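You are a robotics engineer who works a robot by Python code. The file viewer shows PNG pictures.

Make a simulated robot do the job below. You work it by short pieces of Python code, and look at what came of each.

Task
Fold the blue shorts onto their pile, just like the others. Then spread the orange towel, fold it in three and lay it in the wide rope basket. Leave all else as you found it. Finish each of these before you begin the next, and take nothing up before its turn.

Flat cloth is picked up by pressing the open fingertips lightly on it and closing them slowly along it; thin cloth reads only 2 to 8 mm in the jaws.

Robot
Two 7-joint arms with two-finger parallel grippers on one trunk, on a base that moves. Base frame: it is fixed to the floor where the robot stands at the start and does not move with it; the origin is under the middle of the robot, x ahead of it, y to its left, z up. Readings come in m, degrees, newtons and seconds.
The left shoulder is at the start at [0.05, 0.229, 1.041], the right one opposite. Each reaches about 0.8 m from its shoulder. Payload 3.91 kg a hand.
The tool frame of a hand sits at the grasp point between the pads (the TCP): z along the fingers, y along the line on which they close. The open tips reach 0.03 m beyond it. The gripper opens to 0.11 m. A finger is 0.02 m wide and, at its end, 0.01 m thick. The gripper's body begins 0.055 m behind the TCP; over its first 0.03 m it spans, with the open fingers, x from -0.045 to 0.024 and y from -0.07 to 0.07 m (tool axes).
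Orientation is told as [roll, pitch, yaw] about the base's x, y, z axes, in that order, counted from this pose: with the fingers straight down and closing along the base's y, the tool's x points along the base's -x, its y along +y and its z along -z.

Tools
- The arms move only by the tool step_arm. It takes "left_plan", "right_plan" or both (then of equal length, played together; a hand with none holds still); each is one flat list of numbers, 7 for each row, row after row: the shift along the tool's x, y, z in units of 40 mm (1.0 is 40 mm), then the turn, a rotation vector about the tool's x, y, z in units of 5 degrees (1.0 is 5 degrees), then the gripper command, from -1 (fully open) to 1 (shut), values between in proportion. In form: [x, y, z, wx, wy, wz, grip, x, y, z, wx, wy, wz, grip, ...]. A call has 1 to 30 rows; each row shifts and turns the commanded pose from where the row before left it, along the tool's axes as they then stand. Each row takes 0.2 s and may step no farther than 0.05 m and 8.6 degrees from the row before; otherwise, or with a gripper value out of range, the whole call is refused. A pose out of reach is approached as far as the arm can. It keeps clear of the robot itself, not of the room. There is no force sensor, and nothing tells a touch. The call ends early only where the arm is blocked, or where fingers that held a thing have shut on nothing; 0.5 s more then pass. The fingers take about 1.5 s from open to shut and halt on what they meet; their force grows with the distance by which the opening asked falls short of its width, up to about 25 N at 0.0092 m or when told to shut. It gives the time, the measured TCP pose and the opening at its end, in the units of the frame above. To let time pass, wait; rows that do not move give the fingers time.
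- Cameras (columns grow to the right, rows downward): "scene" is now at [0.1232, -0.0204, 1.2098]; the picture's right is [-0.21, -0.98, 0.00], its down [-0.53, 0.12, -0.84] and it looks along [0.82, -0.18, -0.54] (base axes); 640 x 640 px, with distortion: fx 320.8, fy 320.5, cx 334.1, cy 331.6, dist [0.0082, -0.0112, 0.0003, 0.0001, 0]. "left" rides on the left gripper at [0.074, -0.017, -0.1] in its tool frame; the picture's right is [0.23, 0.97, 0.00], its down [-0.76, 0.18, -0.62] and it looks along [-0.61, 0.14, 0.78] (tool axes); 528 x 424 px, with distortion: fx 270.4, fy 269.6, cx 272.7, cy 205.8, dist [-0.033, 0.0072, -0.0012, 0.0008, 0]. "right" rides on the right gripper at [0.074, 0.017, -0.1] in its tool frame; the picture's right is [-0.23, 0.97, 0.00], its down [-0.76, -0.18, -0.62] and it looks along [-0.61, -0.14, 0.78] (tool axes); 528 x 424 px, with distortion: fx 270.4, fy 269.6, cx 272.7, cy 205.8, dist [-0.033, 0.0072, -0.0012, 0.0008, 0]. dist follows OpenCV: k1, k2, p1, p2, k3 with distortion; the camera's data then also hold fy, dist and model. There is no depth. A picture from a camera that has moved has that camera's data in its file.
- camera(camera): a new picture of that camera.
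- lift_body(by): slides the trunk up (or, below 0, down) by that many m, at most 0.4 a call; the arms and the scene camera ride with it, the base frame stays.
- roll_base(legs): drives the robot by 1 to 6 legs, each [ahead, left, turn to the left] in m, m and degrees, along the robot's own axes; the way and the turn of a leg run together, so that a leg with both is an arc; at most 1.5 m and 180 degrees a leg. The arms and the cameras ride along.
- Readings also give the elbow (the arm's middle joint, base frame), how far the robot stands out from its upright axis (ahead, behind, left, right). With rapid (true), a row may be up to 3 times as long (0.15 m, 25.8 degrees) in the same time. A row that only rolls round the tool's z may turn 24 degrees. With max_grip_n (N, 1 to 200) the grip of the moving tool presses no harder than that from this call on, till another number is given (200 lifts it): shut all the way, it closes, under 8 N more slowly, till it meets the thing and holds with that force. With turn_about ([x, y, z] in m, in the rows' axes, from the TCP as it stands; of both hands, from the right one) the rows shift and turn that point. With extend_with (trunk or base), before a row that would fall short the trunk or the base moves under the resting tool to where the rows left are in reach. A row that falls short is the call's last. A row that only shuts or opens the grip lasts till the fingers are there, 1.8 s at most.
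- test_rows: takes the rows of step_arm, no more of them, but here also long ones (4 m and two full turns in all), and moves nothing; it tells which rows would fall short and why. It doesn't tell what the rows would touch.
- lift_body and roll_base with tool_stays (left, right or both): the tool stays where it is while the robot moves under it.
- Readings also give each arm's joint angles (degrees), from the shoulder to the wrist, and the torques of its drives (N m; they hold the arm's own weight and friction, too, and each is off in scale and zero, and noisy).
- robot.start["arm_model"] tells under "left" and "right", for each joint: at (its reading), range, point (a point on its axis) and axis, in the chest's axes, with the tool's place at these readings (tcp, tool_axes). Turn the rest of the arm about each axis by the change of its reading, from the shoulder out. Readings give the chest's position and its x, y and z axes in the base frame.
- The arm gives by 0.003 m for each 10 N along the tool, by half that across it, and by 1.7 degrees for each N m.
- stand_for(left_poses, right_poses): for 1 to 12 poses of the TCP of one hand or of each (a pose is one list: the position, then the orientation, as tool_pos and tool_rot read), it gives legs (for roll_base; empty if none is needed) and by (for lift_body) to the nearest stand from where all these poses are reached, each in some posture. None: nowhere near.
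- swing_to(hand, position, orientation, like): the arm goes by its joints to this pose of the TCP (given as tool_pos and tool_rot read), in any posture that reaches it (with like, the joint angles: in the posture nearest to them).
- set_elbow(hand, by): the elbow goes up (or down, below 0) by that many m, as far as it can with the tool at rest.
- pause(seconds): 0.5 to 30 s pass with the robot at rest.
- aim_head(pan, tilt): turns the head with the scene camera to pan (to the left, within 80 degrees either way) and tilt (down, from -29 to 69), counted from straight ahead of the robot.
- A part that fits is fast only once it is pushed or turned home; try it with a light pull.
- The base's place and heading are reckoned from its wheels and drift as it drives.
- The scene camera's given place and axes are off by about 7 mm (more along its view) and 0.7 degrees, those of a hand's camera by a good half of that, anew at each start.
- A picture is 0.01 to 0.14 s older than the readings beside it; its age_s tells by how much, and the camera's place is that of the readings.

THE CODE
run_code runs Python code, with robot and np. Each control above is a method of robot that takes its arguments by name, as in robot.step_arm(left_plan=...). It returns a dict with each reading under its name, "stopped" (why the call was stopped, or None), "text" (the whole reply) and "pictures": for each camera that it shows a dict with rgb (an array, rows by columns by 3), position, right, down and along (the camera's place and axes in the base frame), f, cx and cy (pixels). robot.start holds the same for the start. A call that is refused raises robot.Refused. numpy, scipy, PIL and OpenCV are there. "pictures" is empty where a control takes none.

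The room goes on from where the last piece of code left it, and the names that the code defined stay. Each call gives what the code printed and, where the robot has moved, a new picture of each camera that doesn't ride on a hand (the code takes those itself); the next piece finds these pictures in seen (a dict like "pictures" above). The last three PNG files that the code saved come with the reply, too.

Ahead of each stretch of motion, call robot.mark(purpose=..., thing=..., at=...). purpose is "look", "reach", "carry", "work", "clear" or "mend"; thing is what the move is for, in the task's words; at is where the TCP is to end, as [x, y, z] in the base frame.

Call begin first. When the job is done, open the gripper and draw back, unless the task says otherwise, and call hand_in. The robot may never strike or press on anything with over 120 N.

Request:
begin()

```text
The code runs in /workdir/runs/start0.
clock: 0.0
left_tool_pos: [0.4739, -0.0774, 1.04]
left_tool_rot: [0.1, 0.3, -0.1]
left_grip_width: 0.1101
left_joint angles: [117.5, -6.1, -96.3, 56.0, -62.0, 98.0, -117.6]
left_joint torques: [14.19, 4.7, 3.33, -1.63, 0.03, 0.08, -0.07]
left_elbow: [0.3229, 0.1761, 1.1802]
right_tool_pos: [0.3353, -0.4677, 1.0077]
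right_tool_rot: [0.2, 0.3, 0.2]
right_grip_width: 0.1101
right_joint angles: [13.6, 112.1, -2.0, 104.5, 114.3, -96.3, 12.5]
right_joint torques: [5.11, 10.7, 5.9, -2.08, 0.01, -0.01, 0.0]
right_elbow: [0.042, -0.5161, 1.1579]
trunk travel left (down, up): [-0.261, 0.242]
robot x, y, heading: [0.0008, -0.0, -0.2]
stands out: [0.52, 0.3, 0.3, 0.58]
chest position: [-0.0, -0.0, 1.0409]
chest axes: [[1.0, 0.0, 0.0], [0.0, 1.0, 0.0], [0.0, 0.0, 1.0]]
head pan, tilt: [-12.3, 32.9]
at 0 s; pictures: scene
```

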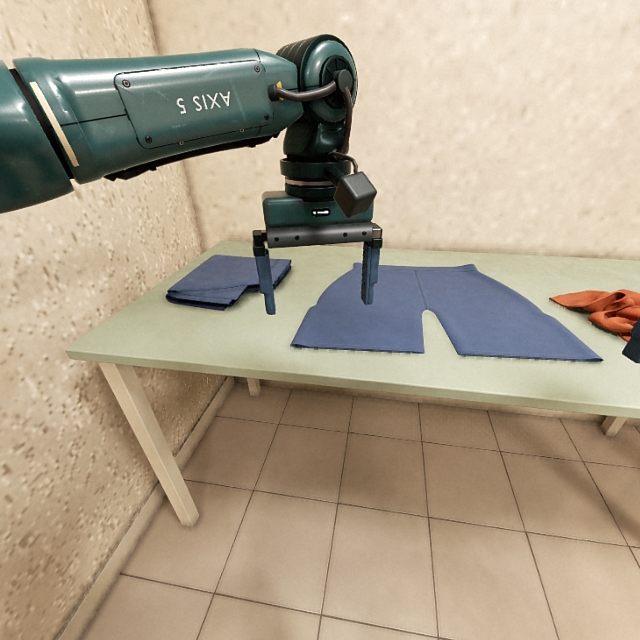

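```python
from PIL import Image
import cv2
print(robot.start.keys())
print(robot.start['arm_model'])
P={}
for c in ['scene','left','right']:
    r=robot.camera(camera=c)
    p=r['pictures'][c]; P[c]=p
    print(c,{k:v for k,v in p.items() if k!='rgb'})
    Image.fromarray(p['rgb']).resize((p['rgb'].shape[1]*2,p['rgb'].shape[0]*2),Image.LANCZOS).save(f'{c}.png')
print(r['text'])
```

```text
dict_keys(['stopped', 'text', 'clock', 'left_tool_pos', 'left_tool_rot', 'left_grip_width', 'left_joint angles', 'left_joint torques', 'left_elbow', 'right_tool_pos', 'right_tool_rot', 'right_grip_width', 'right_joint angles', 'right_joint torques', 'right_elbow', 'trunk travel left (down, up)', 'robot x, y, heading', 'stands out', 'chest position', 'chest axes', 'head pan, tilt', 'pictures', 'arm_model'])
{'left': {'at': [117.47, -6.07, -96.32, 56.03, -61.98, 98.02, -117.61], 'range': [[-66.0, 170.0], [-23.0, 147.0], [-147.0, 147.0], [2.0, 144.0], [-164.0, 164.0], [-115.0, 115.0], [-172.0, 172.0]], 'point': [[0.05, 0.1646, 0.0], [0.05, 0.229, 0.0], [0.1321, 0.2192, 0.0427], [0.3227, 0.1765, 0.1393], [0.3817, 0.1014, 0.1615], [0.4751, -0.0779, 0.1891], [0.4748, -0.0777, 0.1341]], 'axis': [[0.0, -1.0, 0.0], [-0.4613, 0.0, 0.8872], [-0.8823, 0.1057, -0.4587], [0.4688, 0.1095, -0.8765], [-0.4578, 0.8787, -0.1351], [0.8871, 0.4616, -0.0038], [0.0055, -0.0022, 1.0]], 'slides': [False, False, False, False, False, False, False], 'tcp': [0.4741, -0.0775, -0.0009], 'tool_axes': [[-1.0, 0.002, 0.0055], [0.002, 1.0, 0.0022], [-0.0055, 0.0022, -1.0]]}, 'right': {'at': [13.58, 112.14, -2.03, 104.52, 114.34, -96.26, 12.54], 'range': [[-66.0, 170.0], [-23.0, 147.0], [-147.0, 147.0], [2.0, 144.0], [-164.0, 164.0], [-115.0, 115.0], [-172.0, 172.0]], 'point': [[0.05, -0.1646, 0.0], [0.05, -0.229, 0.0],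 [0.0418, -0.3151, 0.0341], [0.0422, -0.5164, 0.1176], [0.1385, -0.5134, 0.1357], [0.3364, -0.4686, 0.157], [0.3361, -0.4684, 0.102]], 'axis': [[0.0, -1.0, 0.0], [-0.9721, 0.0, -0.2348], [-0.0885, -0.9263, 0.3664], [-0.1828, 0.3766, 0.9081], [0.9701, 0.2193, 0.1043], [0.221, -0.9753, -0.0048], [-0.0057, 0.0036, -1.0]], 'slides': [False, False, False, False, False, False, False], 'tcp': [0.3353, -0.4679, -0.033], 'tool_axes': [[-1.0, -0.004, 0.0057], [-0.004, 1.0, 0.0037], [-0.0057, 0.0036, -1.0]]}}
scene {'position': array([ 0.1232, -0.0204,  1.2098]), 'right': array([-0.2127, -0.9771,  0.    ]), 'down': array([-0.5302,  0.1154, -0.84  ]), 'along': array([ 0.8207, -0.1787, -0.5427]), 'f': 320.8, 'cx': 334.1, 'cy': 331.6, 'fy': 320.5, 'dist': array([ 0.0082, -0.0112,  0.0003,  0.0001,  0.    ]), 'model': 'radial', 'age_s': 0.045}
left {'position': array([ 0.4008, -0.0946,  1.1405]), 'right': array([-0.2263,  0.9741,  0.0027]), 'down': array([0.765 , 0.176 , 0.6195]), 'along': array([ 0.603 ,  0.1423, -0.785 ]), 'f': 270.4, 'cx': 272.7, 'cy': 205.8, 'fy': 269.6, 'dist': array([-0.033 ,  0.0072, -0.0012,  0.0008,  0.    ]), 'model': 'radial', 'age_s': 0.036}
right {'position': array([ 0.2625, -0.4521,  1.1082]), 'right': array([0.2222, 0.975 , 0.0018]), 'down': array([ 0.7659, -0.1757,  0.6185]), 'along': array([ 0.6034, -0.1361, -0.7857]), 'f': 270.4, 'cx': 272.7, 'cy': 205.8, 'fy': 269.6, 'dist': array([-0.033 ,  0.0072, -0.0012,  0.0008,  0.    ]), 'model': 'radial', 'age_s': 0.025}
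taken
at 0 s; pictures: scene.png, left.png, right.png
```

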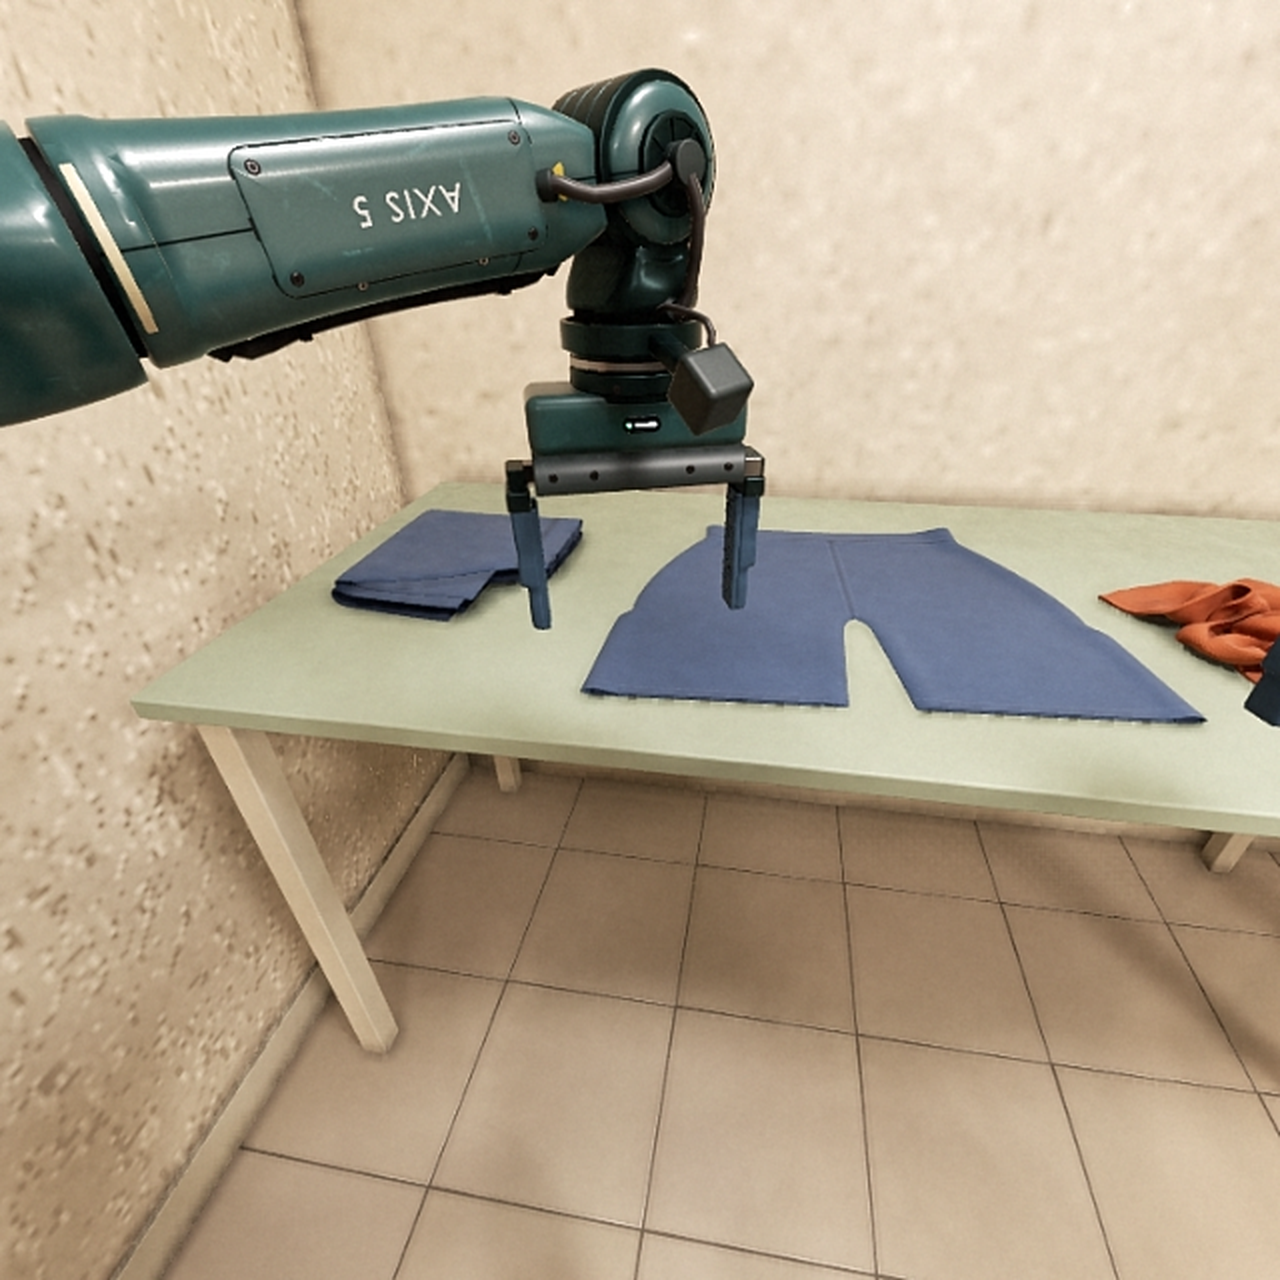

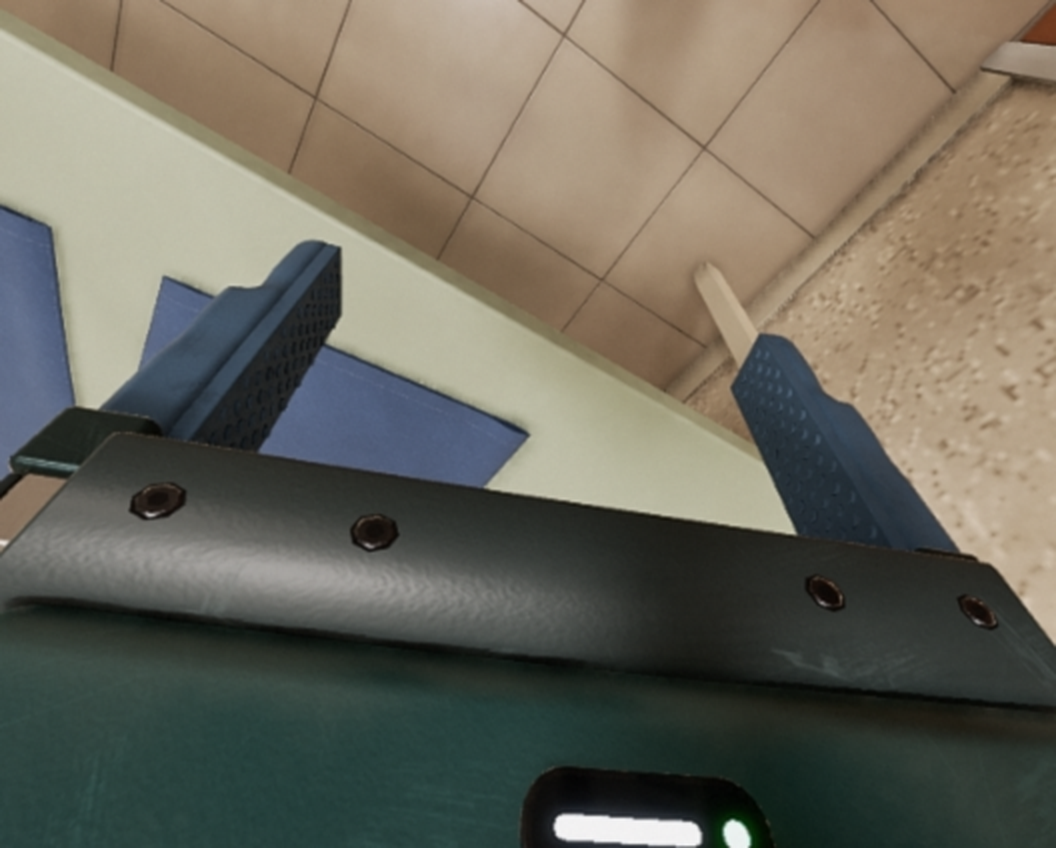

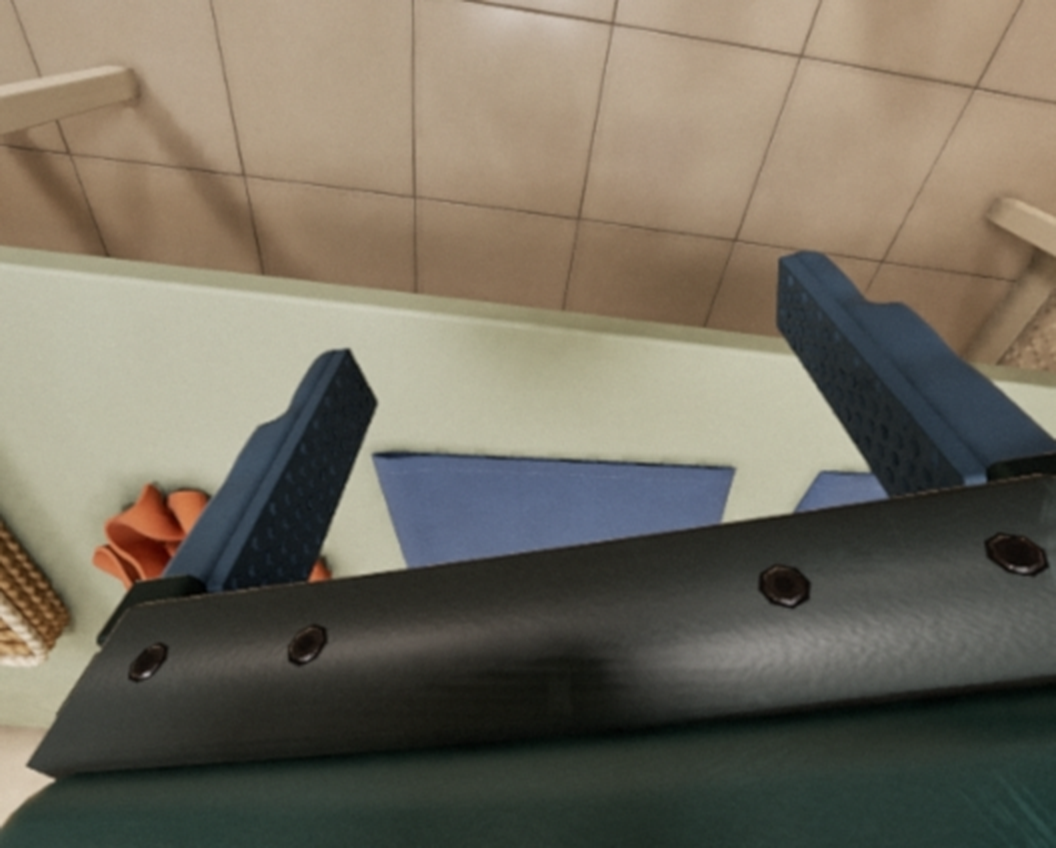

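```python
from scipy.spatial.transform import Rotation as Rot
def K(p): return np.array([[p['f'],0,p['cx']],[0,p.get('fy',p['f']),p['cy']],[0,0,1.]])
def ray(p,uv):
    n=cv2.undistortPoints(np.array([[uv]],float),K(p),np.array(p['dist'],float))[0,0]
    d=p['right']*n[0]+p['down']*n[1]+p['along']
    return np.array(p['position']),d/np.linalg.norm(d)
def onz(p,uv,z):
    o,d=ray(p,uv); return o+d*(z-o[2])/d[2]
def tri(*obs):
    A=np.zeros((3,3));b=np.zeros(3);rs=[]
    for p,uv in obs:
        o,d=ray(p,uv);M=np.eye(3)-np.outer(d,d);A+=M;b+=M@o;rs.append((o,M))
    x=np.linalg.solve(A,b)
    return x,[round(float(np.linalg.norm(M@(x-o))),4) for o,M in rs]
def proj(p,X):
    X=np.atleast_2d(np.array(X,float))-p['position']
    Xc=np.stack([X@p['right'],X@p['down'],X@p['along']],1)
    uv,_=cv2.projectPoints(Xc,np.zeros(3),np.zeros(3),K(p),np.array(p['dist'],float))
    return uv[:,0]
np.set_printoptions(precision=4,suppress=True)
h=lambda u,v:((u-.5)/2,(v-.5)/2)
print(tri((P['scene'],h(582,690)),(P['left'],h(528,435))))
print(tri((P['scene'],h(848,706)),(P['left'],h(163,277)),(P['right'],h(821,472))))
print(tri((P['scene'],h(917,709)),(P['left'],h(50,227)),(P['right'],h(735,467))))
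print(tri((P['scene'],h(1207,720)),(P['right'],h(373,454))))
P0=dict(P)
robot.mark(purpose='look',thing='orange towel and rope basket',at=[0.335,-0.468,1.008])
r=robot.aim_head(pan=-50,tilt=28)
print(r['text'])
```

```text
(array([ 0.6583, -0.0475,  0.8367]), [0.0, 0.0])
(array([ 0.5993, -0.3089,  0.8127]), [0.0054, 0.0038, 0.0033])
(array([ 0.5798, -0.3744,  0.8118]), [0.0065, 0.0046, 0.0036])
(array([ 0.4871, -0.6264,  0.8309]), [0.0018, 0.0018])
clock: 1.4
left_tool_pos: [0.4739, -0.0774, 1.04]
left_tool_rot: [0.1, 0.3, -0.1]
left_grip_width: 0.1101
left_joint angles: [117.5, -6.1, -96.3, 56.0, -62.0, 98.0, -117.6]
left_joint torques: [14.18, 4.32, 3.6, -1.65, 0.02, 0.08, -0.05]
left_elbow: [0.3229, 0.1761, 1.1802]
right_tool_pos: [0.3353, -0.4677, 1.0077]
right_tool_rot: [0.2, 0.3, 0.2]
right_grip_width: 0.1101
right_joint angles: [13.6, 112.1, -2.0, 104.5, 114.3, -96.3, 12.5]
right_joint torques: [5.1, 10.86, 5.89, -2.03, 0.04, -0.02, 0.0]
right_elbow: [0.042, -0.5161, 1.1579]
trunk travel left (down, up): [-0.261, 0.242]
robot x, y, heading: [0.0008, -0.0, -0.2]
stands out: [0.52, 0.3, 0.3, 0.58]
chest position: [-0.0, -0.0, 1.0409]
chest axes: [[1.0, 0.0, 0.0], [0.0, 1.0, 0.0], [0.0, 0.0, 1.0]]
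head pan, tilt: [-49.9, 27.9]
at 1 s; pictures: scene
```

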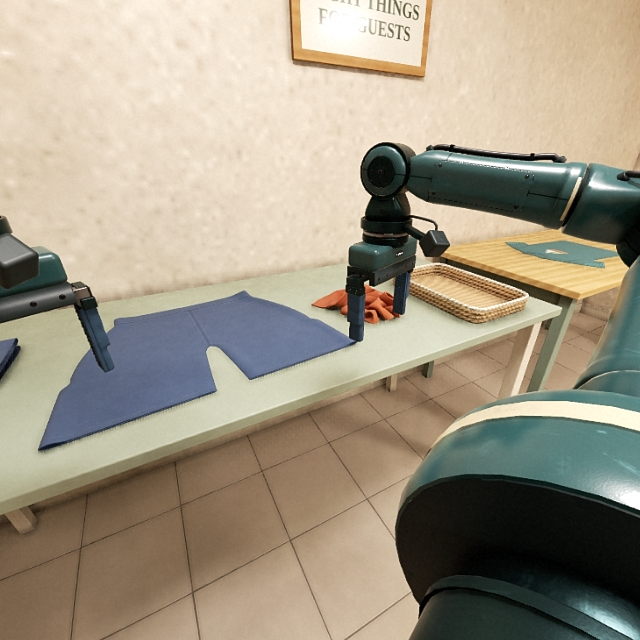

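```python
P1=seen['scene']
def save(p,name,box=None,s=2):
    im=Image.fromarray(p['rgb'])
    if box: im=im.crop(box)
    im.resize((int(im.width*s),int(im.height*s)),Image.LANCZOS).save(name)
save(P1,'a.png',(280,0,640,360),3)
save(P0['scene'],'b.png',(150,235,320,335),7)
z=0.82
for n,uv in dict(frontL=(132,700),backL=(443,483),front2=(1279,811),back2=(1279,519),hemL=(582,690),hemLi=(848,706),hemRi=(917,709),hemR=(1207,720),wL=(708,527),wR=(948,529),crotch=(853,620)).items():
    print(n,onz(P0['scene'],h(*uv),z))
print('leg foot',onz(P0['scene'],h(385,1053),0))
for n,uv in dict(frontR=(561,307),hemL=(39,449),hemR=(356,343),wR=(245,291),front=(0,503)).items():
    print(n,onz(P1,uv,z))
```

```text
frontL [0.7631 0.4058 0.82  ]
backL [1.4538 0.148  0.82  ]
front2 [ 0.3859 -0.5943  0.82  ]
back2 [ 0.9396 -1.2775  0.82  ]
hemL [ 0.6822 -0.0487  0.82  ]
hemLi [ 0.5966 -0.3098  0.82  ]
hemRi [ 0.5772 -0.3754  0.82  ]
hemR [ 0.5001 -0.6453  0.82  ]
wL [ 1.1103 -0.3025  0.82  ]
wR [ 1.0165 -0.6883  0.82  ]
crotch [ 0.7622 -0.3954  0.82  ]
leg foot [0.8053 0.3508 0.    ]
frontR [ 0.1438 -1.2265  0.82  ]
hemL [ 0.6774 -0.0505  0.82  ]
hemR [ 0.4955 -0.6387  0.82  ]
wR [ 1.0075 -0.6814  0.82  ]
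front [0.6028 0.0068 0.82  ]
at 1 s; pictures: a.png, b.png
```

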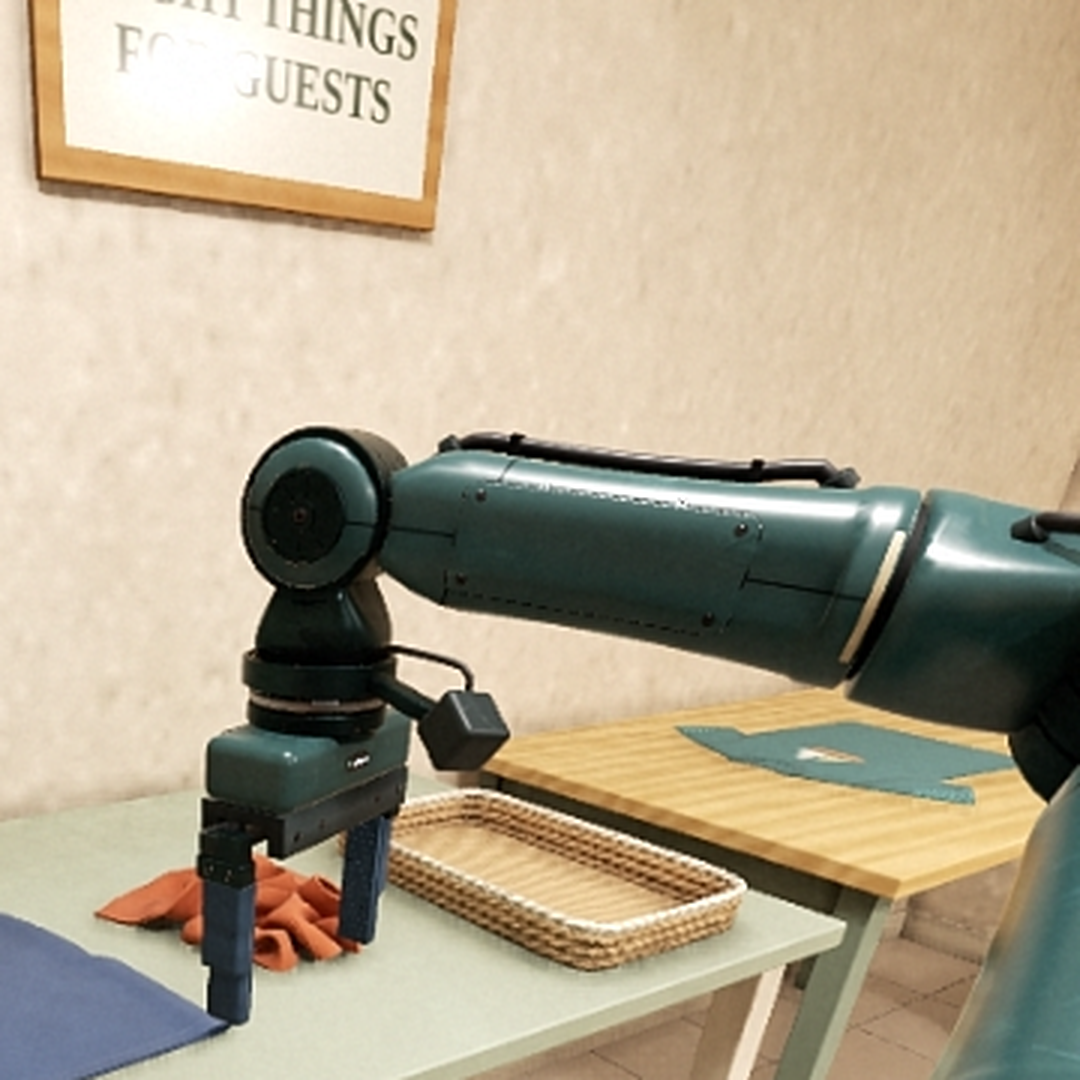

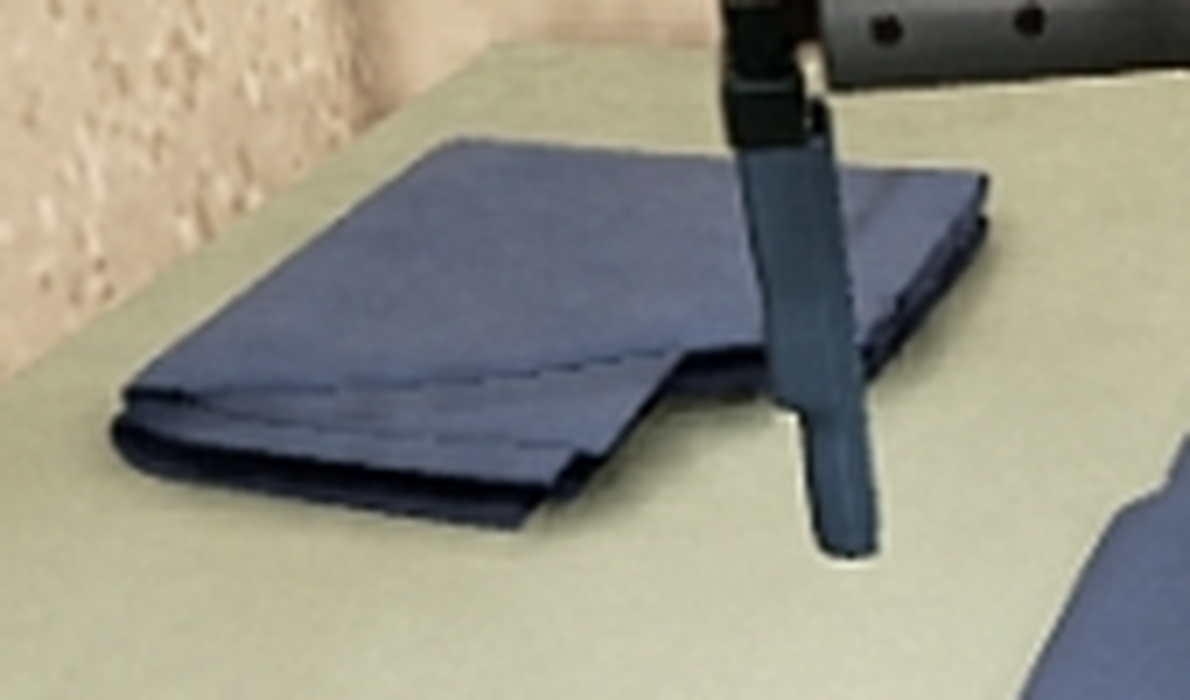

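```python
TH=np.radians(-20.8)
U=np.array([np.cos(TH),np.sin(TH),0]);V=np.array([-np.sin(TH),np.cos(TH),0]);Z=np.array([0,0,1.])
def T2B(u,v,z): return U*u+V*v+Z*z
def B2T(X): X=np.array(X,float); return np.array([X@U,X@V,X[2]])
def top(p,z,u0,u1,v0,v1,res=0.001,name=None,grid=0.05):
    us=np.arange(u1,u0,-res);vs=np.arange(v1,v0,-res)
    UU,VV=np.meshgrid(us,vs,indexing='ij')
    X=UU[...,None]*U+VV[...,None]*V+Z*z
    Xr=X.reshape(-1,3)-p['position']
    d=Xr@p['along'];x=Xr@p['right']/d;y=Xr@p['down']/d
    k1,k2,p1,p2,k3=p['dist'];r2=x*x+y*y;f=1+k1*r2+k2*r2*r2
    xd=x*f+2*p1*x*y+p2*(r2+2*x*x);yd=y*f+p1*(r2+2*y*y)+2*p2*x*y
    mu=(p['f']*xd+p['cx']);mv=(p['fy']*yd+p['cy']);bad=(d<=0.01)|(r2>3.2);mu[bad]=-10
    im=cv2.remap(p['rgb'],mu.reshape(UU.shape).astype('f4'),mv.reshape(UU.shape).astype('f4'),cv2.INTER_CUBIC)
    if grid:
        ov=im.copy()
        for g in np.arange(np.ceil(u0/grid)*grid,u1,grid):
            y=int(round((u1-g)/res));cv2.line(ov,(0,y),(im.shape[1],y),(255,255,255),1)
        for g in np.arange(np.ceil(v0/grid)*grid,v1,grid):
            x=int(round((v1-g)/res));cv2.line(ov,(x,0),(x,im.shape[0]),(255,255,255),1)
        im=cv2.addWeighted(im,0.78,ov,0.22,0)
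        for g in np.arange(np.ceil(u0/grid)*grid,u1,grid):
            y=int(round((u1-g)/res));cv2.putText(im,f'{g:.2f}',(0,y-2),0,0.4,(255,0,0),1)
        for g in np.arange(np.ceil(v0/grid)*grid,v1,grid):
            x=int(round((v1-g)/res));cv2.putText(im,f'{g:.2f}',(x-15,12),0,0.38,(255,0,0),1)
    if name: Image.fromarray(im).save(name)
    return im
top(P0['scene'],0.82,0.5,1.35,-0.7,0.7,0.001,'a.png');
top(P1,0.82,0.5,1.35,-1.2,0.2,0.001,'b.png');
```

```text
at 1 s; pictures: a.png, b.png
```

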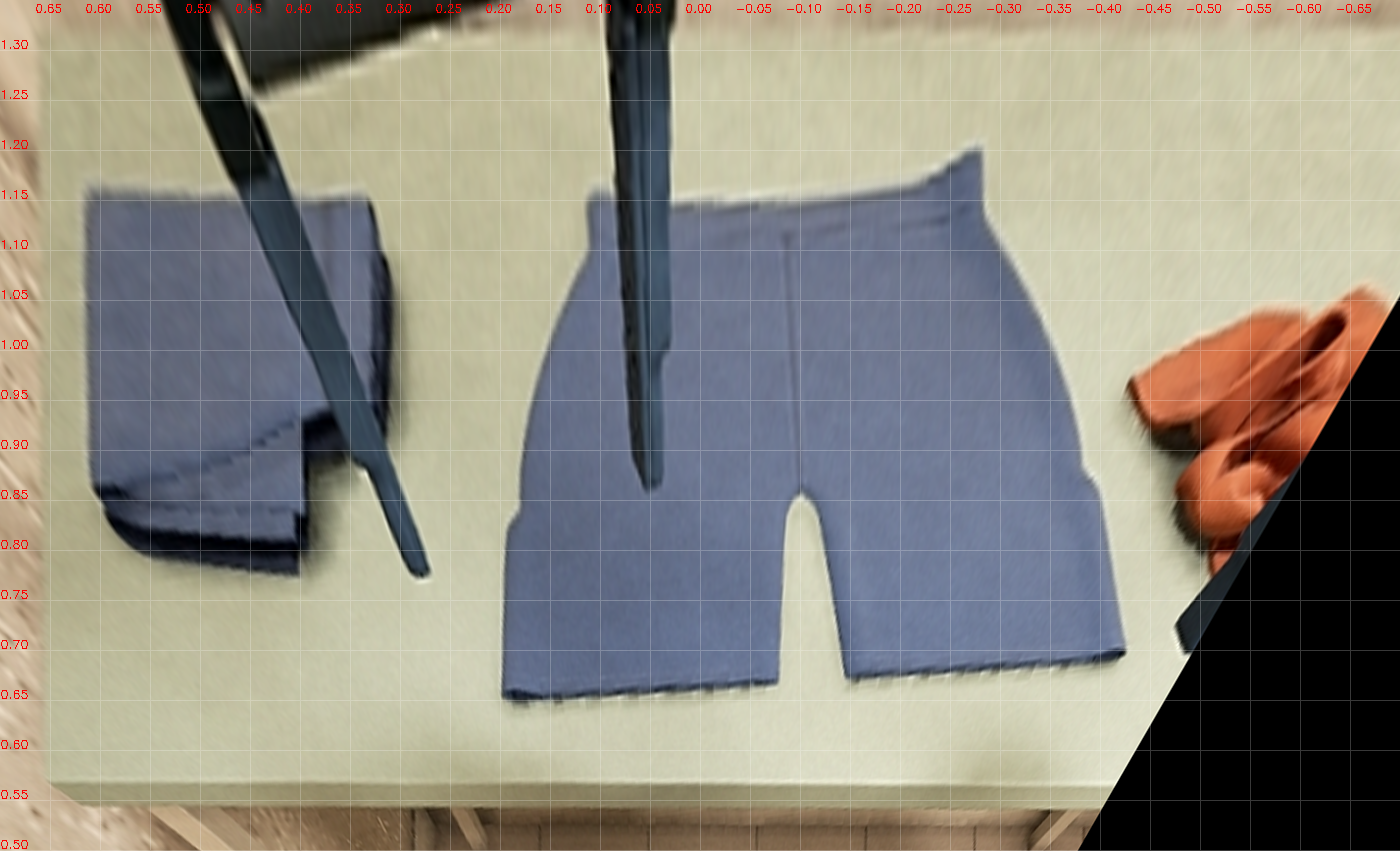

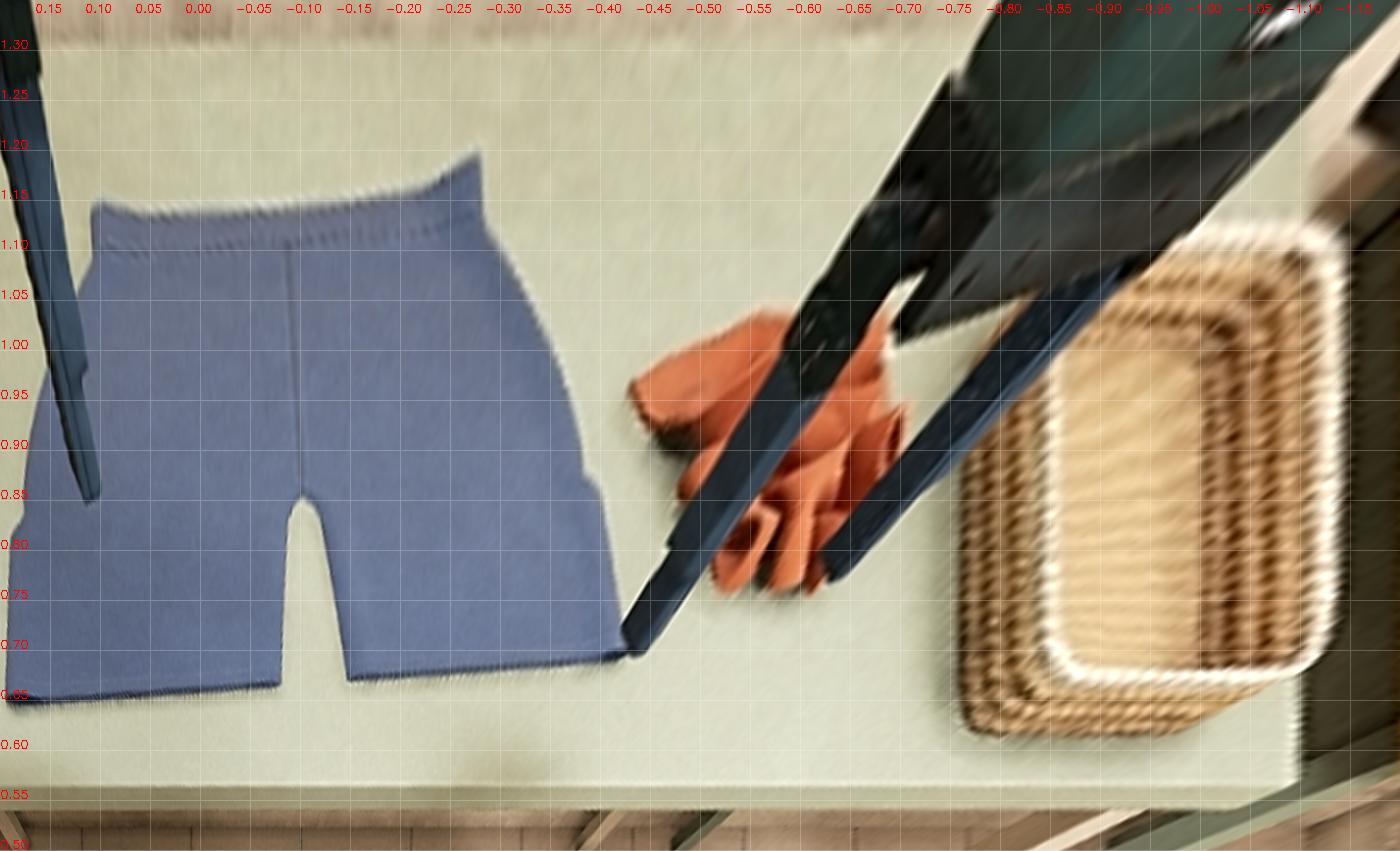

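```python
robot.mark(purpose='look',thing='room between base and table',at=[0.474,-0.077,1.04])
r=robot.aim_head(pan=0,tilt=69)
p=robot.camera(camera='scene')['pictures']['scene'];P2=p
print({k:v for k,v in p.items() if k!='rgb'})
```

```text
{'position': array([ 0.0882, -0.0001,  1.1597]), 'right': array([-0.0007, -1.    ,  0.    ]), 'down': array([-0.932 ,  0.0007, -0.3625]), 'along': array([ 0.3625, -0.0003, -0.932 ]), 'f': 320.8, 'cx': 334.1, 'cy': 331.6, 'fy': 320.5, 'dist': array([ 0.0082, -0.0112,  0.0003,  0.0001,  0.    ]), 'model': 'radial', 'age_s': 0.026}
at 3 s; pictures: scene
```

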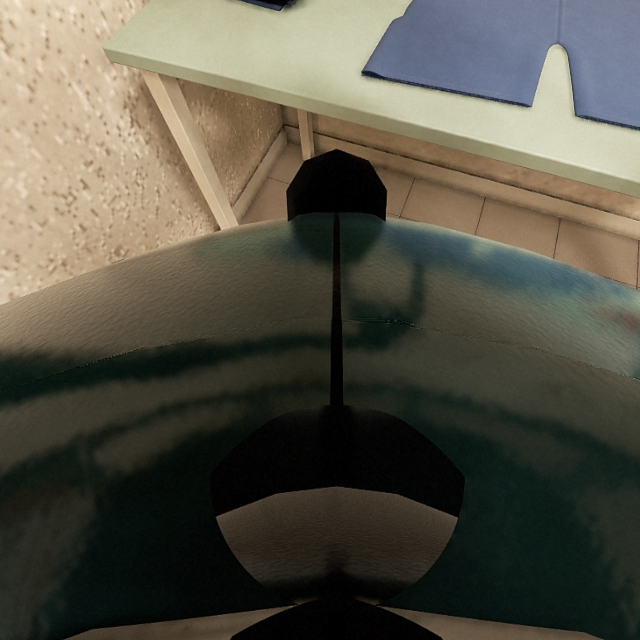

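```python
R0=np.diag([-1.,1,-1])
def rpy2R(a): return Rot.from_euler('xyz',a,degrees=True).as_matrix()@R0
def R2rpy(R): return Rot.from_matrix(R@R0).as_euler('xyz',degrees=True)
S=r
def st():
    global S
    S=robot.camera(camera='scene'); return S
def pose(hand): return np.array(S[hand+'_tool_pos'],float),rpy2R(S[hand+'_tool_rot'])
def row(p0,Ra,p1,Rb,g):
    return list(Ra.T@(p1-p0)/0.04)+list(np.degrees(Rot.from_matrix(Ra.T@Rb).as_rotvec())/5)+[g]
st();print(S.keys())
p0,Ra=pose('right')
rows=[];pp=p0
for q in [[0.40,-0.1,0.82],[0.35,-0.05,0.82],[0.3,-0.05,0.82],[0.27,-0.05,0.82],[0.24,-0.05,0.82],[0.21,-0.05,0.82],[0.18,-0.05,0.82],[0.15,-0.05,0.82],[0.12,-0.05,0.82],[0.09,-0.05,0.82]]:
    q=np.array(q);rows+=row(pp,Ra,q,Ra,-1);pp=q
t=robot.test_rows(right_plan=rows);print(t)
for u in [1.0,1.1,1.15,1.2,1.25,1.3]:
    X=T2B(u,-0.1,0.85)
    print(u,robot.stand_for(right_poses=[list(X)+[0,0,-20.8]])['text'])
```

```text
dict_keys(['stopped', 'text', 'taken', 'pictures'])
Traceback (most recent call last):
  File "code6", line 13, in <module>
    p0,Ra=pose('right')
          ~~~~^^^^^^^^^
  File "code6", line 9, in pose
    def pose(hand): return np.array(S[hand+'_tool_pos'],float),rpy2R(S[hand+'_tool_rot'])
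                                    ~^^^^^^^^^^^^^^^^^^
KeyError: 'right_tool_pos'
at 3 s; pictures: none, as the robot has not moved
```

```python
S=r
p0,Ra=pose('right')
rows=[];pp=p0
for q in [[0.40,-0.1,0.82],[0.35,-0.05,0.82],[0.3,-0.05,0.82],[0.27,-0.05,0.82],[0.24,-0.05,0.82],[0.21,-0.05,0.82],[0.18,-0.05,0.82],[0.15,-0.05,0.82],[0.12,-0.05,0.82],[0.09,-0.05,0.82]]:
    q=np.array(q);rows+=row(pp,Ra,q,Ra,-1);pp=q
t=robot.test_rows(right_plan=rows);print(t)
for u in [1.0,1.1,1.15,1.2,1.25,1.3]:
    X=T2B(u,-0.1,0.85)
    print(u,robot.stand_for(right_poses=[list(X)+[0,0,-20.8]])['text'])
```

```text
{'stopped': None, 'text': 'right hand would fall short: row 1, 2, 3, 4, 5, 6, 7, 8, 9, 10 (row 1: joint 1, 2 at its end (1 is at the shoulder); short by 0.027 m and 0.0 degrees; no clear posture reaches the last pose from here; it does with the base -0.2 m ahead and 0.0 to the left; with extend_with the robot looks for a place from which the rows are in reach)', 'right hand would fall short': 'row 1, 2, 3, 4, 5, 6, 7, 8, 9, 10 (row 1: joint 1, 2 at its end (1 is at the shoulder); short by 0.027 m and 0.0 degrees; no clear posture reaches the last pose from here; it does with the base -0.2 m ahead and 0.0 to the left; with extend_with the robot looks for a place from which the rows are in reach)', 'pictures': {}}
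1.0 legs: [[0.375, -0.15, 0.0]]
by: 0.0
1.1 legs: [[0.3, -0.3, 0.0], [0.0, 0.0, 60.0]]
by: 0.0
1.15 legs: [[0.3, -0.3, 0.0], [0.0, 0.0, 60.0]]
by: 0.0
1.2 legs: None
by: None
1.25 legs: None
by: None
1.3 legs: None
by: None
at 3 s; pictures: scene
```

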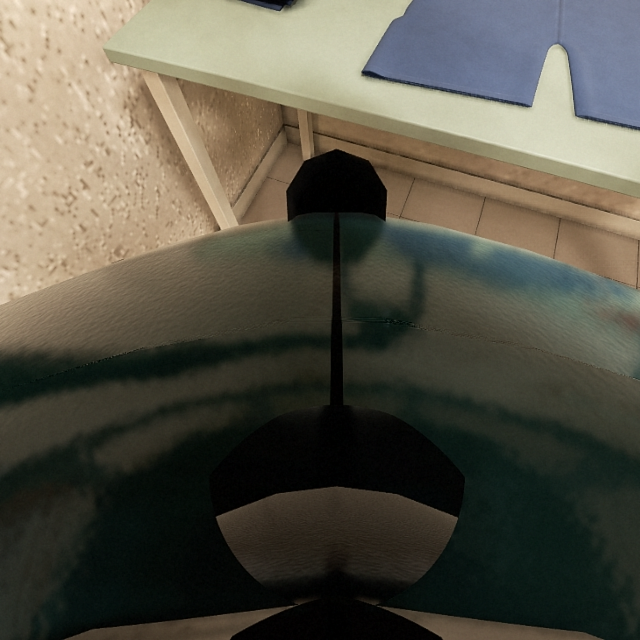

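```python
import time
t0=time.time()
res=[]
for v in [-0.55,-0.4,-0.3,-0.2,-0.1,0.0,0.1,0.2,0.3,0.4]:
  for u in [1.02,1.07,1.17]:
    X=T2B(u,v,0.85)
    a=robot.stand_for(right_poses=[list(X)+[0,0,-20.8]])
    L=a['legs']
    if L:
        x=y=th=0
        for l in L:
            x+=l[0]*np.cos(th)-l[1]*np.sin(th);y+=l[0]*np.sin(th)+l[1]*np.cos(th);th+=np.radians(l[2])
        res.append((round(B2T([x,y,0])[0],3),round(B2T([x,y,0])[1],3),round(np.degrees(th)+20.8),a['by'],u,v))
    if time.time()-t0>40: break
for x in sorted(res): print([float(k) for k in x])
print(time.time()-t0)
AM=robot.start['arm_model']
def fk(hand,q,full=False):
    m=AM[hand];Rr=np.eye(3);t=np.zeros(3);pts=[];axs=[]
    for i in range(7):
        a=np.array(m['axis'][i]);a=a/np.linalg.norm(a);p=np.array(m['point'][i])
        pts.append(Rr@p+t);axs.append(Rr@a)
        th=np.radians(q[i]-m['at'][i]);Kx=np.array([[0,-a[2],a[1]],[a[2],0,-a[0]],[-a[1],a[0],0]])
        Ri=np.eye(3)+np.sin(th)*Kx+(1-np.cos(th))*Kx@Kx
        t=Rr@(p-Ri@p)+t;Rr=Rr@Ri
    P_=Rr@np.array(m['tcp'])+t;Rt=Rr@np.array(m['tool_axes']).T
    return (P_,Rt,np.array(pts),np.array(axs)) if full else (P_,Rt)
for hd in ['left','right']:
    print(fk(hd,np.zeros(7),True))
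```

```text
[0.351, 0.133, 81.0, 0.0, 1.07, 0.1]
[0.36, -0.104, 36.0, 0.0, 1.02, -0.3]
[0.36, -0.104, 51.0, 0.0, 1.02, -0.4]
[0.36, -0.104, 51.0, 0.0, 1.07, -0.3]
[0.36, -0.104, 51.0, 0.0, 1.07, -0.2]
[0.36, -0.104, 81.0, 0.0, 1.07, 0.0]
[0.367, 0.3, 36.0, 0.0, 1.02, 0.1]
[0.367, 0.3, 36.0, 0.0, 1.02, 0.2]
[0.367, 0.3, 51.0, 0.0, 1.02, 0.3]
[0.367, 0.3, 51.0, 0.0, 1.02, 0.4]
[0.367, 0.3, 51.0, 0.0, 1.07, 0.2]
[0.367, 0.3, 51.0, 0.0, 1.07, 0.3]
[0.367, 0.3, 81.0, 0.0, 1.07, 0.4]
[0.367, 0.3, 81.0, 0.0, 1.17, 0.3]
[0.367, 0.3, 81.0, 0.0, 1.17, 0.4]
[0.37, -0.341, 36.0, 0.0, 1.02, -0.55]
[0.37, -0.341, 51.0, 0.0, 1.07, -0.55]
[0.37, -0.341, 51.0, 0.0, 1.07, -0.4]
[0.37, -0.341, 81.0, 0.0, 1.17, -0.4]
[0.377, 0.063, 36.0, 0.0, 1.02, -0.1]
[0.377, 0.063, 36.0, 0.0, 1.02, 0.0]
[0.377, 0.063, 36.0, 0.0, 1.07, -0.1]
[0.377, 0.063, 81.0, 0.0, 1.17, 0.0]
[0.377, 0.063, 81.0, 0.0, 1.17, 0.1]
[0.377, 0.063, 81.0, 0.0, 1.17, 0.2]
[0.38, -0.578, 81.0, 0.0, 1.17, -0.55]
[0.387, -0.174, 81.0, 0.0, 1.17, -0.3]
[0.387, -0.174, 81.0, 0.0, 1.17, -0.2]
[0.387, -0.174, 81.0, 0.0, 1.17, -0.1]
[0.404, -0.007, 21.0, 0.0, 1.02, -0.2]
5.593572378158569
(array([ 0.0501,  0.229 , -0.8001]), array([[-1.    , -0.    ,  0.    ],
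       [-0.    ,  1.    ,  0.0001],
       [-0.    ,  0.0001, -1.    ]]), array([[ 0.05  ,  0.1646,  0.    ],
       [ 0.05  ,  0.229 ,  0.    ],
       [ 0.05  ,  0.229 , -0.0931],
       [ 0.07  ,  0.229 , -0.31  ],
       [ 0.0501,  0.2291, -0.406 ],
       [ 0.05  ,  0.2291, -0.6101],
       [ 0.0501,  0.2291, -0.6651]]), array([[ 0.    , -1.    ,  0.    ],
       [ 1.    ,  0.    ,  0.    ],
       [ 0.    , -0.    ,  1.    ],
       [-0.    , -1.    , -0.    ],
       [ 0.    , -0.0001,  1.    ],
       [-0.0001, -1.    , -0.0001],
       [-0.    , -0.0001,  1.    ]]))
(array([ 0.05  , -0.2289, -0.8   ]), array([[-1.    , -0.0002,  0.    ],
       [-0.0002,  1.    ,  0.    ],
       [-0.    ,  0.0001, -1.    ]]), array([[ 0.05  , -0.1646,  0.    ],
       [ 0.05  , -0.229 ,  0.    ],
       [ 0.05  , -0.229 , -0.093 ],
       [ 0.07  , -0.229 , -0.31  ],
       [ 0.05  , -0.2289, -0.4059],
       [ 0.05  , -0.2289, -0.61  ],
       [ 0.05  , -0.2289, -0.665 ]]), array([[ 0.    , -1.    ,  0.    ],
       [-1.    ,  0.    ,  0.    ],
       [-0.    , -0.    , -1.    ],
       [ 0.0001, -1.    , -0.    ],
       [ 0.    ,  0.    , -1.    ],
       [ 0.0002, -1.    , -0.0001],
       [ 0.    ,  0.    , -1.    ]]))
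at 3 s; pictures: scene
```

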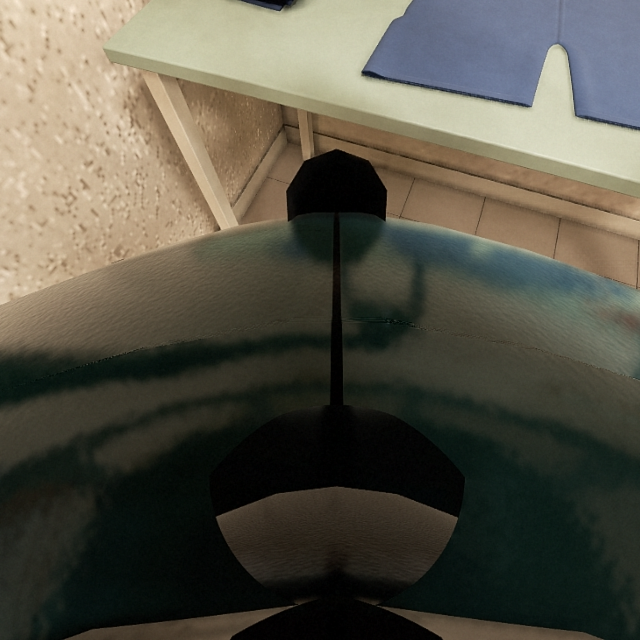

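```python
def Rz(a): return Rot.from_euler('z',a,degrees=True).as_matrix()
def Ry(a): return Rot.from_euler('y',a,degrees=True).as_matrix()
def Rx(a): return Rot.from_euler('x',a,degrees=True).as_matrix()
def ik(hand,p,R,q0,it=60,center=0.0):
    q=np.array(q0,float);rg=np.array(AM[hand]['range']);mid=rg.mean(1);half=(rg[:,1]-rg[:,0])/2
    for k in range(it):
        P_,Rt,pts,axs=fk(hand,q,True)
        e=np.r_[p-P_,0.25*Rot.from_matrix(R@Rt.T).as_rotvec()]
        if np.linalg.norm(e)<2e-4 and (k>8 or center==0): break
        J=np.vstack([np.cross(axs,P_-pts).T,0.25*axs.T])
        Ji=J.T@np.linalg.inv(J@J.T+1e-4*np.eye(6))
        dq=Ji@e
        if center and k<it-12:
            g=-((q-mid)/half)**5*center
            dq=dq+(np.eye(7)-Ji@J)@g
        dq*=min(1,0.3/np.abs(dq).max()) if np.abs(dq).max()>0 else 1
        q=np.clip(q+np.degrees(dq),rg[:,0],rg[:,1])
    P_,Rt=fk(hand,q)
    return q,np.linalg.norm(p-P_)+0.25*np.linalg.norm(Rot.from_matrix(R@Rt.T).as_rotvec())
def margin(hand,q):
    rg=np.array(AM[hand]['range']);return np.minimum(q-rg[:,0],rg[:,1]-q)
def toolT(yaw=0,fwd=0,side=0):
    # tool attitude in the table frame: yaw about vertical, then fingers leaning to +u (fwd) and to +v (side)
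    return Rx(side)@Ry(-fwd)@Rz(yaw)@R0
def segd(a,b,c,d):
    t=np.linspace(0,1,15)[:,None];A=a+(b-a)*t;B=c+(d-c)*t
    return np.linalg.norm(A[:,None]-B[None],axis=2).min()
def chain(hand,q):
    P_,Rt,pts,axs=fk(hand,q,True);return [pts[1],pts[3],pts[5],P_]
def clear(ql,qr):
    a=chain('left',ql);b=chain('right',qr)
    return min(segd(a[i],a[i+1],b[j],b[j+1]) for i in range(3) for j in range(3))
def sim(seq,ql,qr):
    for name,(bu,bv,hd,zc),L,Rr in seq:
        M=Rz(-hd);o=np.array([bu,bv,zc]);out=name
        if L is not None:
            ql,e=ik('left',M@(np.array(L[0])-o),M@L[1],ql,center=0.3);out+=f' L e={e:.3f} q={np.round(ql).astype(int)} m={margin("left",ql).min():.0f}'
        if Rr is not None:
            qr,e=ik('right',M@(np.array(Rr[0])-o),M@Rr[1],qr,center=0.3);out+=f' R e={e:.3f} q={np.round(qr).astype(int)} m={margin("right",qr).min():.0f}'
        print(out,f'clear={clear(ql,qr):.3f}')
    return ql,qr
ql0=np.array(S['left_joint angles']);qr0=np.array(S['right_joint angles'])
for hd,zc,vb in [(-45,1.10,-0.08),(-35,1.10,-0.08),(-35,1.15,-0.08),(-45,1.15,-0.05)]:
    print(hd,zc,vb)
    b0=(0.375,vb,hd,zc);b1=(0.375,vb+0.28,hd,zc)
    seq=[('pre ',b0,([1.09,-0.275,0.95],toolT(0,18)),([0.72,-0.395,0.95],toolT(0,0))),
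     ('grip',b0,([1.09,-0.275,0.85],toolT(0,18)),([0.72,-0.395,0.85],toolT(0,0))),
     ('up  ',b0,([1.085,-0.225,0.96],toolT(0,18)),([0.715,-0.27,1.04],toolT(0,0))),
     ('over',b1,([1.085,0.055,0.96],toolT(0,18)),([0.715,0.01,1.04],toolT(0,0))),
     ('down',b1,([1.07,0.10,0.86],toolT(0,18,-15)),([0.69,0.175,0.86],toolT(0,0,-15)))]
    sim(seq,ql0,qr0)
```

```text
-45 1.1 -0.08
pre  L e=0.000 q=[ 101   36 -107   54  -93   78 -116] m=37 R e=0.259 q=[-66 147  73  91 109 -77  29] m=0 clear=0.458
grip L e=0.000 q=[  88   35 -101   53 -101   71 -114] m=44 R e=0.308 q=[-66 147  63  94 104 -63  32] m=0 clear=0.458
up   L e=0.000 q=[  99   47  -99   67 -100   83 -114] m=32 R e=0.332 q=[-63 147  84  97 117 -82  46] m=0 clear=0.453
over L e=0.000 q=[  99   47  -98   67 -100   83 -114] m=32 R e=0.332 q=[-63 147  84  97 117 -82  46] m=0 clear=0.453
down L e=0.000 q=[  84   64  -93   84 -104   61 -108] m=54 R e=0.617 q=[-66 147  77 121  91 -78 100] m=0 clear=0.440
-35 1.1 -0.08
pre  L e=0.000 q=[  96   13 -104   30  -90   78 -128] m=28 R e=0.127 q=[-66 147  70  95 109 -77  33] m=0 clear=0.381
grip L e=0.000 q=[  85   12  -99   26  -98   70 -127] m=24 R e=0.187 q=[-66 147  58  97 105 -62  35] m=0 clear=0.394
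up   L e=0.000 q=[  97   27  -98   51  -97   81 -121] m=34 R e=0.229 q=[-63 147  83  99 116 -85  50] m=0 clear=0.386
over L e=0.000 q=[  97   27  -98   51  -97   81 -121] m=34 R e=0.229 q=[-63 147  83  99 116 -85  50] m=0 clear=0.386
down L e=0.000 q=[  85   46  -94   73 -102   61 -112] m=53 R e=0.539 q=[-66 147  75 118  93 -78  99] m=0 clear=0.440
-35 1.15 -0.08
pre  L e=0.000 q=[  92   13 -104   30  -92   74 -126] m=28 R e=0.151 q=[-66 147  64  97 107 -69  33] m=0 clear=0.388
grip L e=0.000 q=[  79    4  -93   11 -101   65 -134] m=9 R e=0.233 q=[-66 147  53  97 102 -55  36] m=0 clear=0.392
up   L e=0.000 q=[  92   28  -96   51 -101   78 -119] m=37 R e=0.232 q=[-66 147  81 103 110 -81  53] m=0 clear=0.383
over L e=0.000 q=[  92   28  -97   51 -101   77 -119] m=38 R e=0.232 q=[-66 147  81 103 110 -81  53] m=0 clear=0.383
down L e=0.000 q=[  79   44  -93   70 -104   56 -112] m=54 R e=0.575 q=[-66 147  71 120  86 -75 103] m=0 clear=0.443
-45 1.15 -0.05
pre  L e=0.000 q=[  94   29 -106   45  -94   74 -117] m=41 R e=0.264 q=[-66 147  66  89 108 -70  25] m=0 clear=0.458
grip L e=0.000 q=[  81   26 -100   38 -100   66 -118] m=36 R e=0.333 q=[-66 147  56  91 104 -56  28] m=0 clear=0.458
up   L e=0.000 q=[  93   41  -98   61 -101   78 -113] m=37 R e=0.310 q=[-66 147  81  98 111 -80  45] m=0 clear=0.442
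over L e=0.000 q=[  93   41  -98   61 -102   79 -113] m=36 R e=0.310 q=[-66 147  81  98 111 -80  45] m=0 clear=0.442
down L e=0.000 q=[  78   57  -93   78 -107   56 -106] m=54 R e=0.615 q=[-66 147  72 121  84 -76 100] m=0 clear=0.444
at 3 s; pictures: none, as the robot has not moved
```

```python
for qr in ([80,50,-90,70,80,-70,0],[80,50,-90,70,-100,70,-100]):
  for hd,zc,vb in [(-35,1.10,-0.08),(-30,1.10,-0.12)]:
    print(hd,zc,vb,qr)
    b0=(0.375,vb,hd,zc);b1=(0.375,vb+0.28,hd,zc)
    seq=[('pre ',b0,([1.09,-0.275,0.95],toolT(0,18)),([0.72,-0.395,0.95],toolT(0,0))),
     ('grip',b0,([1.09,-0.275,0.85],toolT(0,18)),([0.72,-0.395,0.85],toolT(0,0))),
     ('up  ',b0,([1.085,-0.225,0.96],toolT(0,18)),([0.715,-0.27,1.04],toolT(0,0))),
     ('over',b1,([1.085,0.055,0.96],toolT(0,18)),([0.715,0.01,1.04],toolT(0,0))),
     ('down',b1,([1.07,0.10,0.86],toolT(0,18,-15)),([0.69,0.175,0.86],toolT(0,0,-15)))]
    sim(seq,ql0,np.array(qr,float))
```

```text
-35 1.1 -0.08 [80, 50, -90, 70, 80, -70, 0]
pre  L e=0.000 q=[  96   13 -104   30  -90   78 -128] m=28 R e=0.000 q=[ 96  24 -91  93  96 -91  35] m=24 clear=0.310
grip L e=0.000 q=[  85   12  -99   26  -98   70 -127] m=24 R e=0.000 q=[ 87  23 -96  93  87 -82  35] m=33 clear=0.307
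up   L e=0.000 q=[  97   27  -98   51  -97   81 -121] m=34 R e=0.000 q=[110   9 -89  93 110 -93  50] m=22 clear=0.279
over L e=0.000 q=[  97   27  -98   51  -97   81 -121] m=34 R e=0.000 q=[112   9 -91  93 112 -91  49] m=24 clear=0.279
down L e=0.000 q=[  85   46  -94   73 -102   61 -112] m=53 R e=0.014 q=[  90  -23 -100   86   87  -94   75] m=0 clear=0.168
-30 1.1 -0.12 [80, 50, -90, 70, 80, -70, 0]
pre  L e=0.000 q=[  96   12 -103   32  -90   78 -129] m=30 R e=0.000 q=[ 97  26 -91 100  96 -91  44] m=24 clear=0.306
grip L e=0.000 q=[  86   11  -99   29  -98   70 -128] m=27 R e=0.000 q=[ 87  26 -97 100  86 -82  44] m=33 clear=0.304
up   L e=0.000 q=[  97   25  -98   51  -97   80 -124] m=35 R e=0.000 q=[111   9 -89  96 111 -92  58] m=23 clear=0.271
over L e=0.000 q=[  97   25  -98   51  -97   80 -124] m=35 R e=0.000 q=[113   9 -91  96 113 -91  57] m=24 clear=0.271
down L e=0.000 q=[  85   44  -93   72 -100   60 -117] m=54 R e=0.040 q=[ 88 -23 -99  83  87 -96  79] m=0 clear=0.167
-35 1.1 -0.08 [80, 50, -90, 70, -100, 70, -100]
pre  L e=0.000 q=[  96   13 -104   30  -90   78 -128] m=28 R e=0.000 q=[  98   23  -93   93  -83   89 -145] m=26 clear=0.310
grip L e=0.000 q=[  85   12  -99   26  -98   70 -127] m=24 R e=0.000 q=[  90   23 -100   93  -91   80 -145] m=27 clear=0.307
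up   L e=0.000 q=[  97   27  -98   51  -97   81 -121] m=34 R e=0.000 q=[ 112    9  -91   93  -68   91 -131] m=24 clear=0.279
over L e=0.000 q=[  97   27  -98   51  -97   81 -121] m=34 R e=0.000 q=[ 114    9  -93   93  -67   90 -132] m=25 clear=0.279
down L e=0.000 q=[  85   46  -94   73 -102   61 -112] m=53 R e=0.019 q=[  93  -23 -102   86  -90   92 -105] m=0 clear=0.171
-30 1.1 -0.12 [80, 50, -90, 70, -100, 70, -100]
pre  L e=0.000 q=[  96   12 -103   32  -90   78 -129] m=30 R e=0.000 q=[  99   26  -93  100  -82   89 -136] m=26 clear=0.306
grip L e=0.000 q=[  86   11  -99   29  -98   70 -128] m=27 R e=0.000 q=[  90   25 -101  100  -92   79 -135] m=36 clear=0.304
up   L e=0.000 q=[  97   25  -98   51  -97   80 -124] m=35 R e=0.000 q=[ 113    9  -91   96  -67   90 -123] m=25 clear=0.271
over L e=0.000 q=[  97   25  -98   51  -97   80 -124] m=35 R e=0.000 q=[ 115    9  -93   96  -65   89 -124] m=26 clear=0.271
down L e=0.000 q=[  85   44  -93   72 -100   60 -117] m=54 R e=0.044 q=[  90  -23 -101   83  -91   94 -101] m=0 clear=0.169
at 3 s; pictures: none, as the robot has not moved
```

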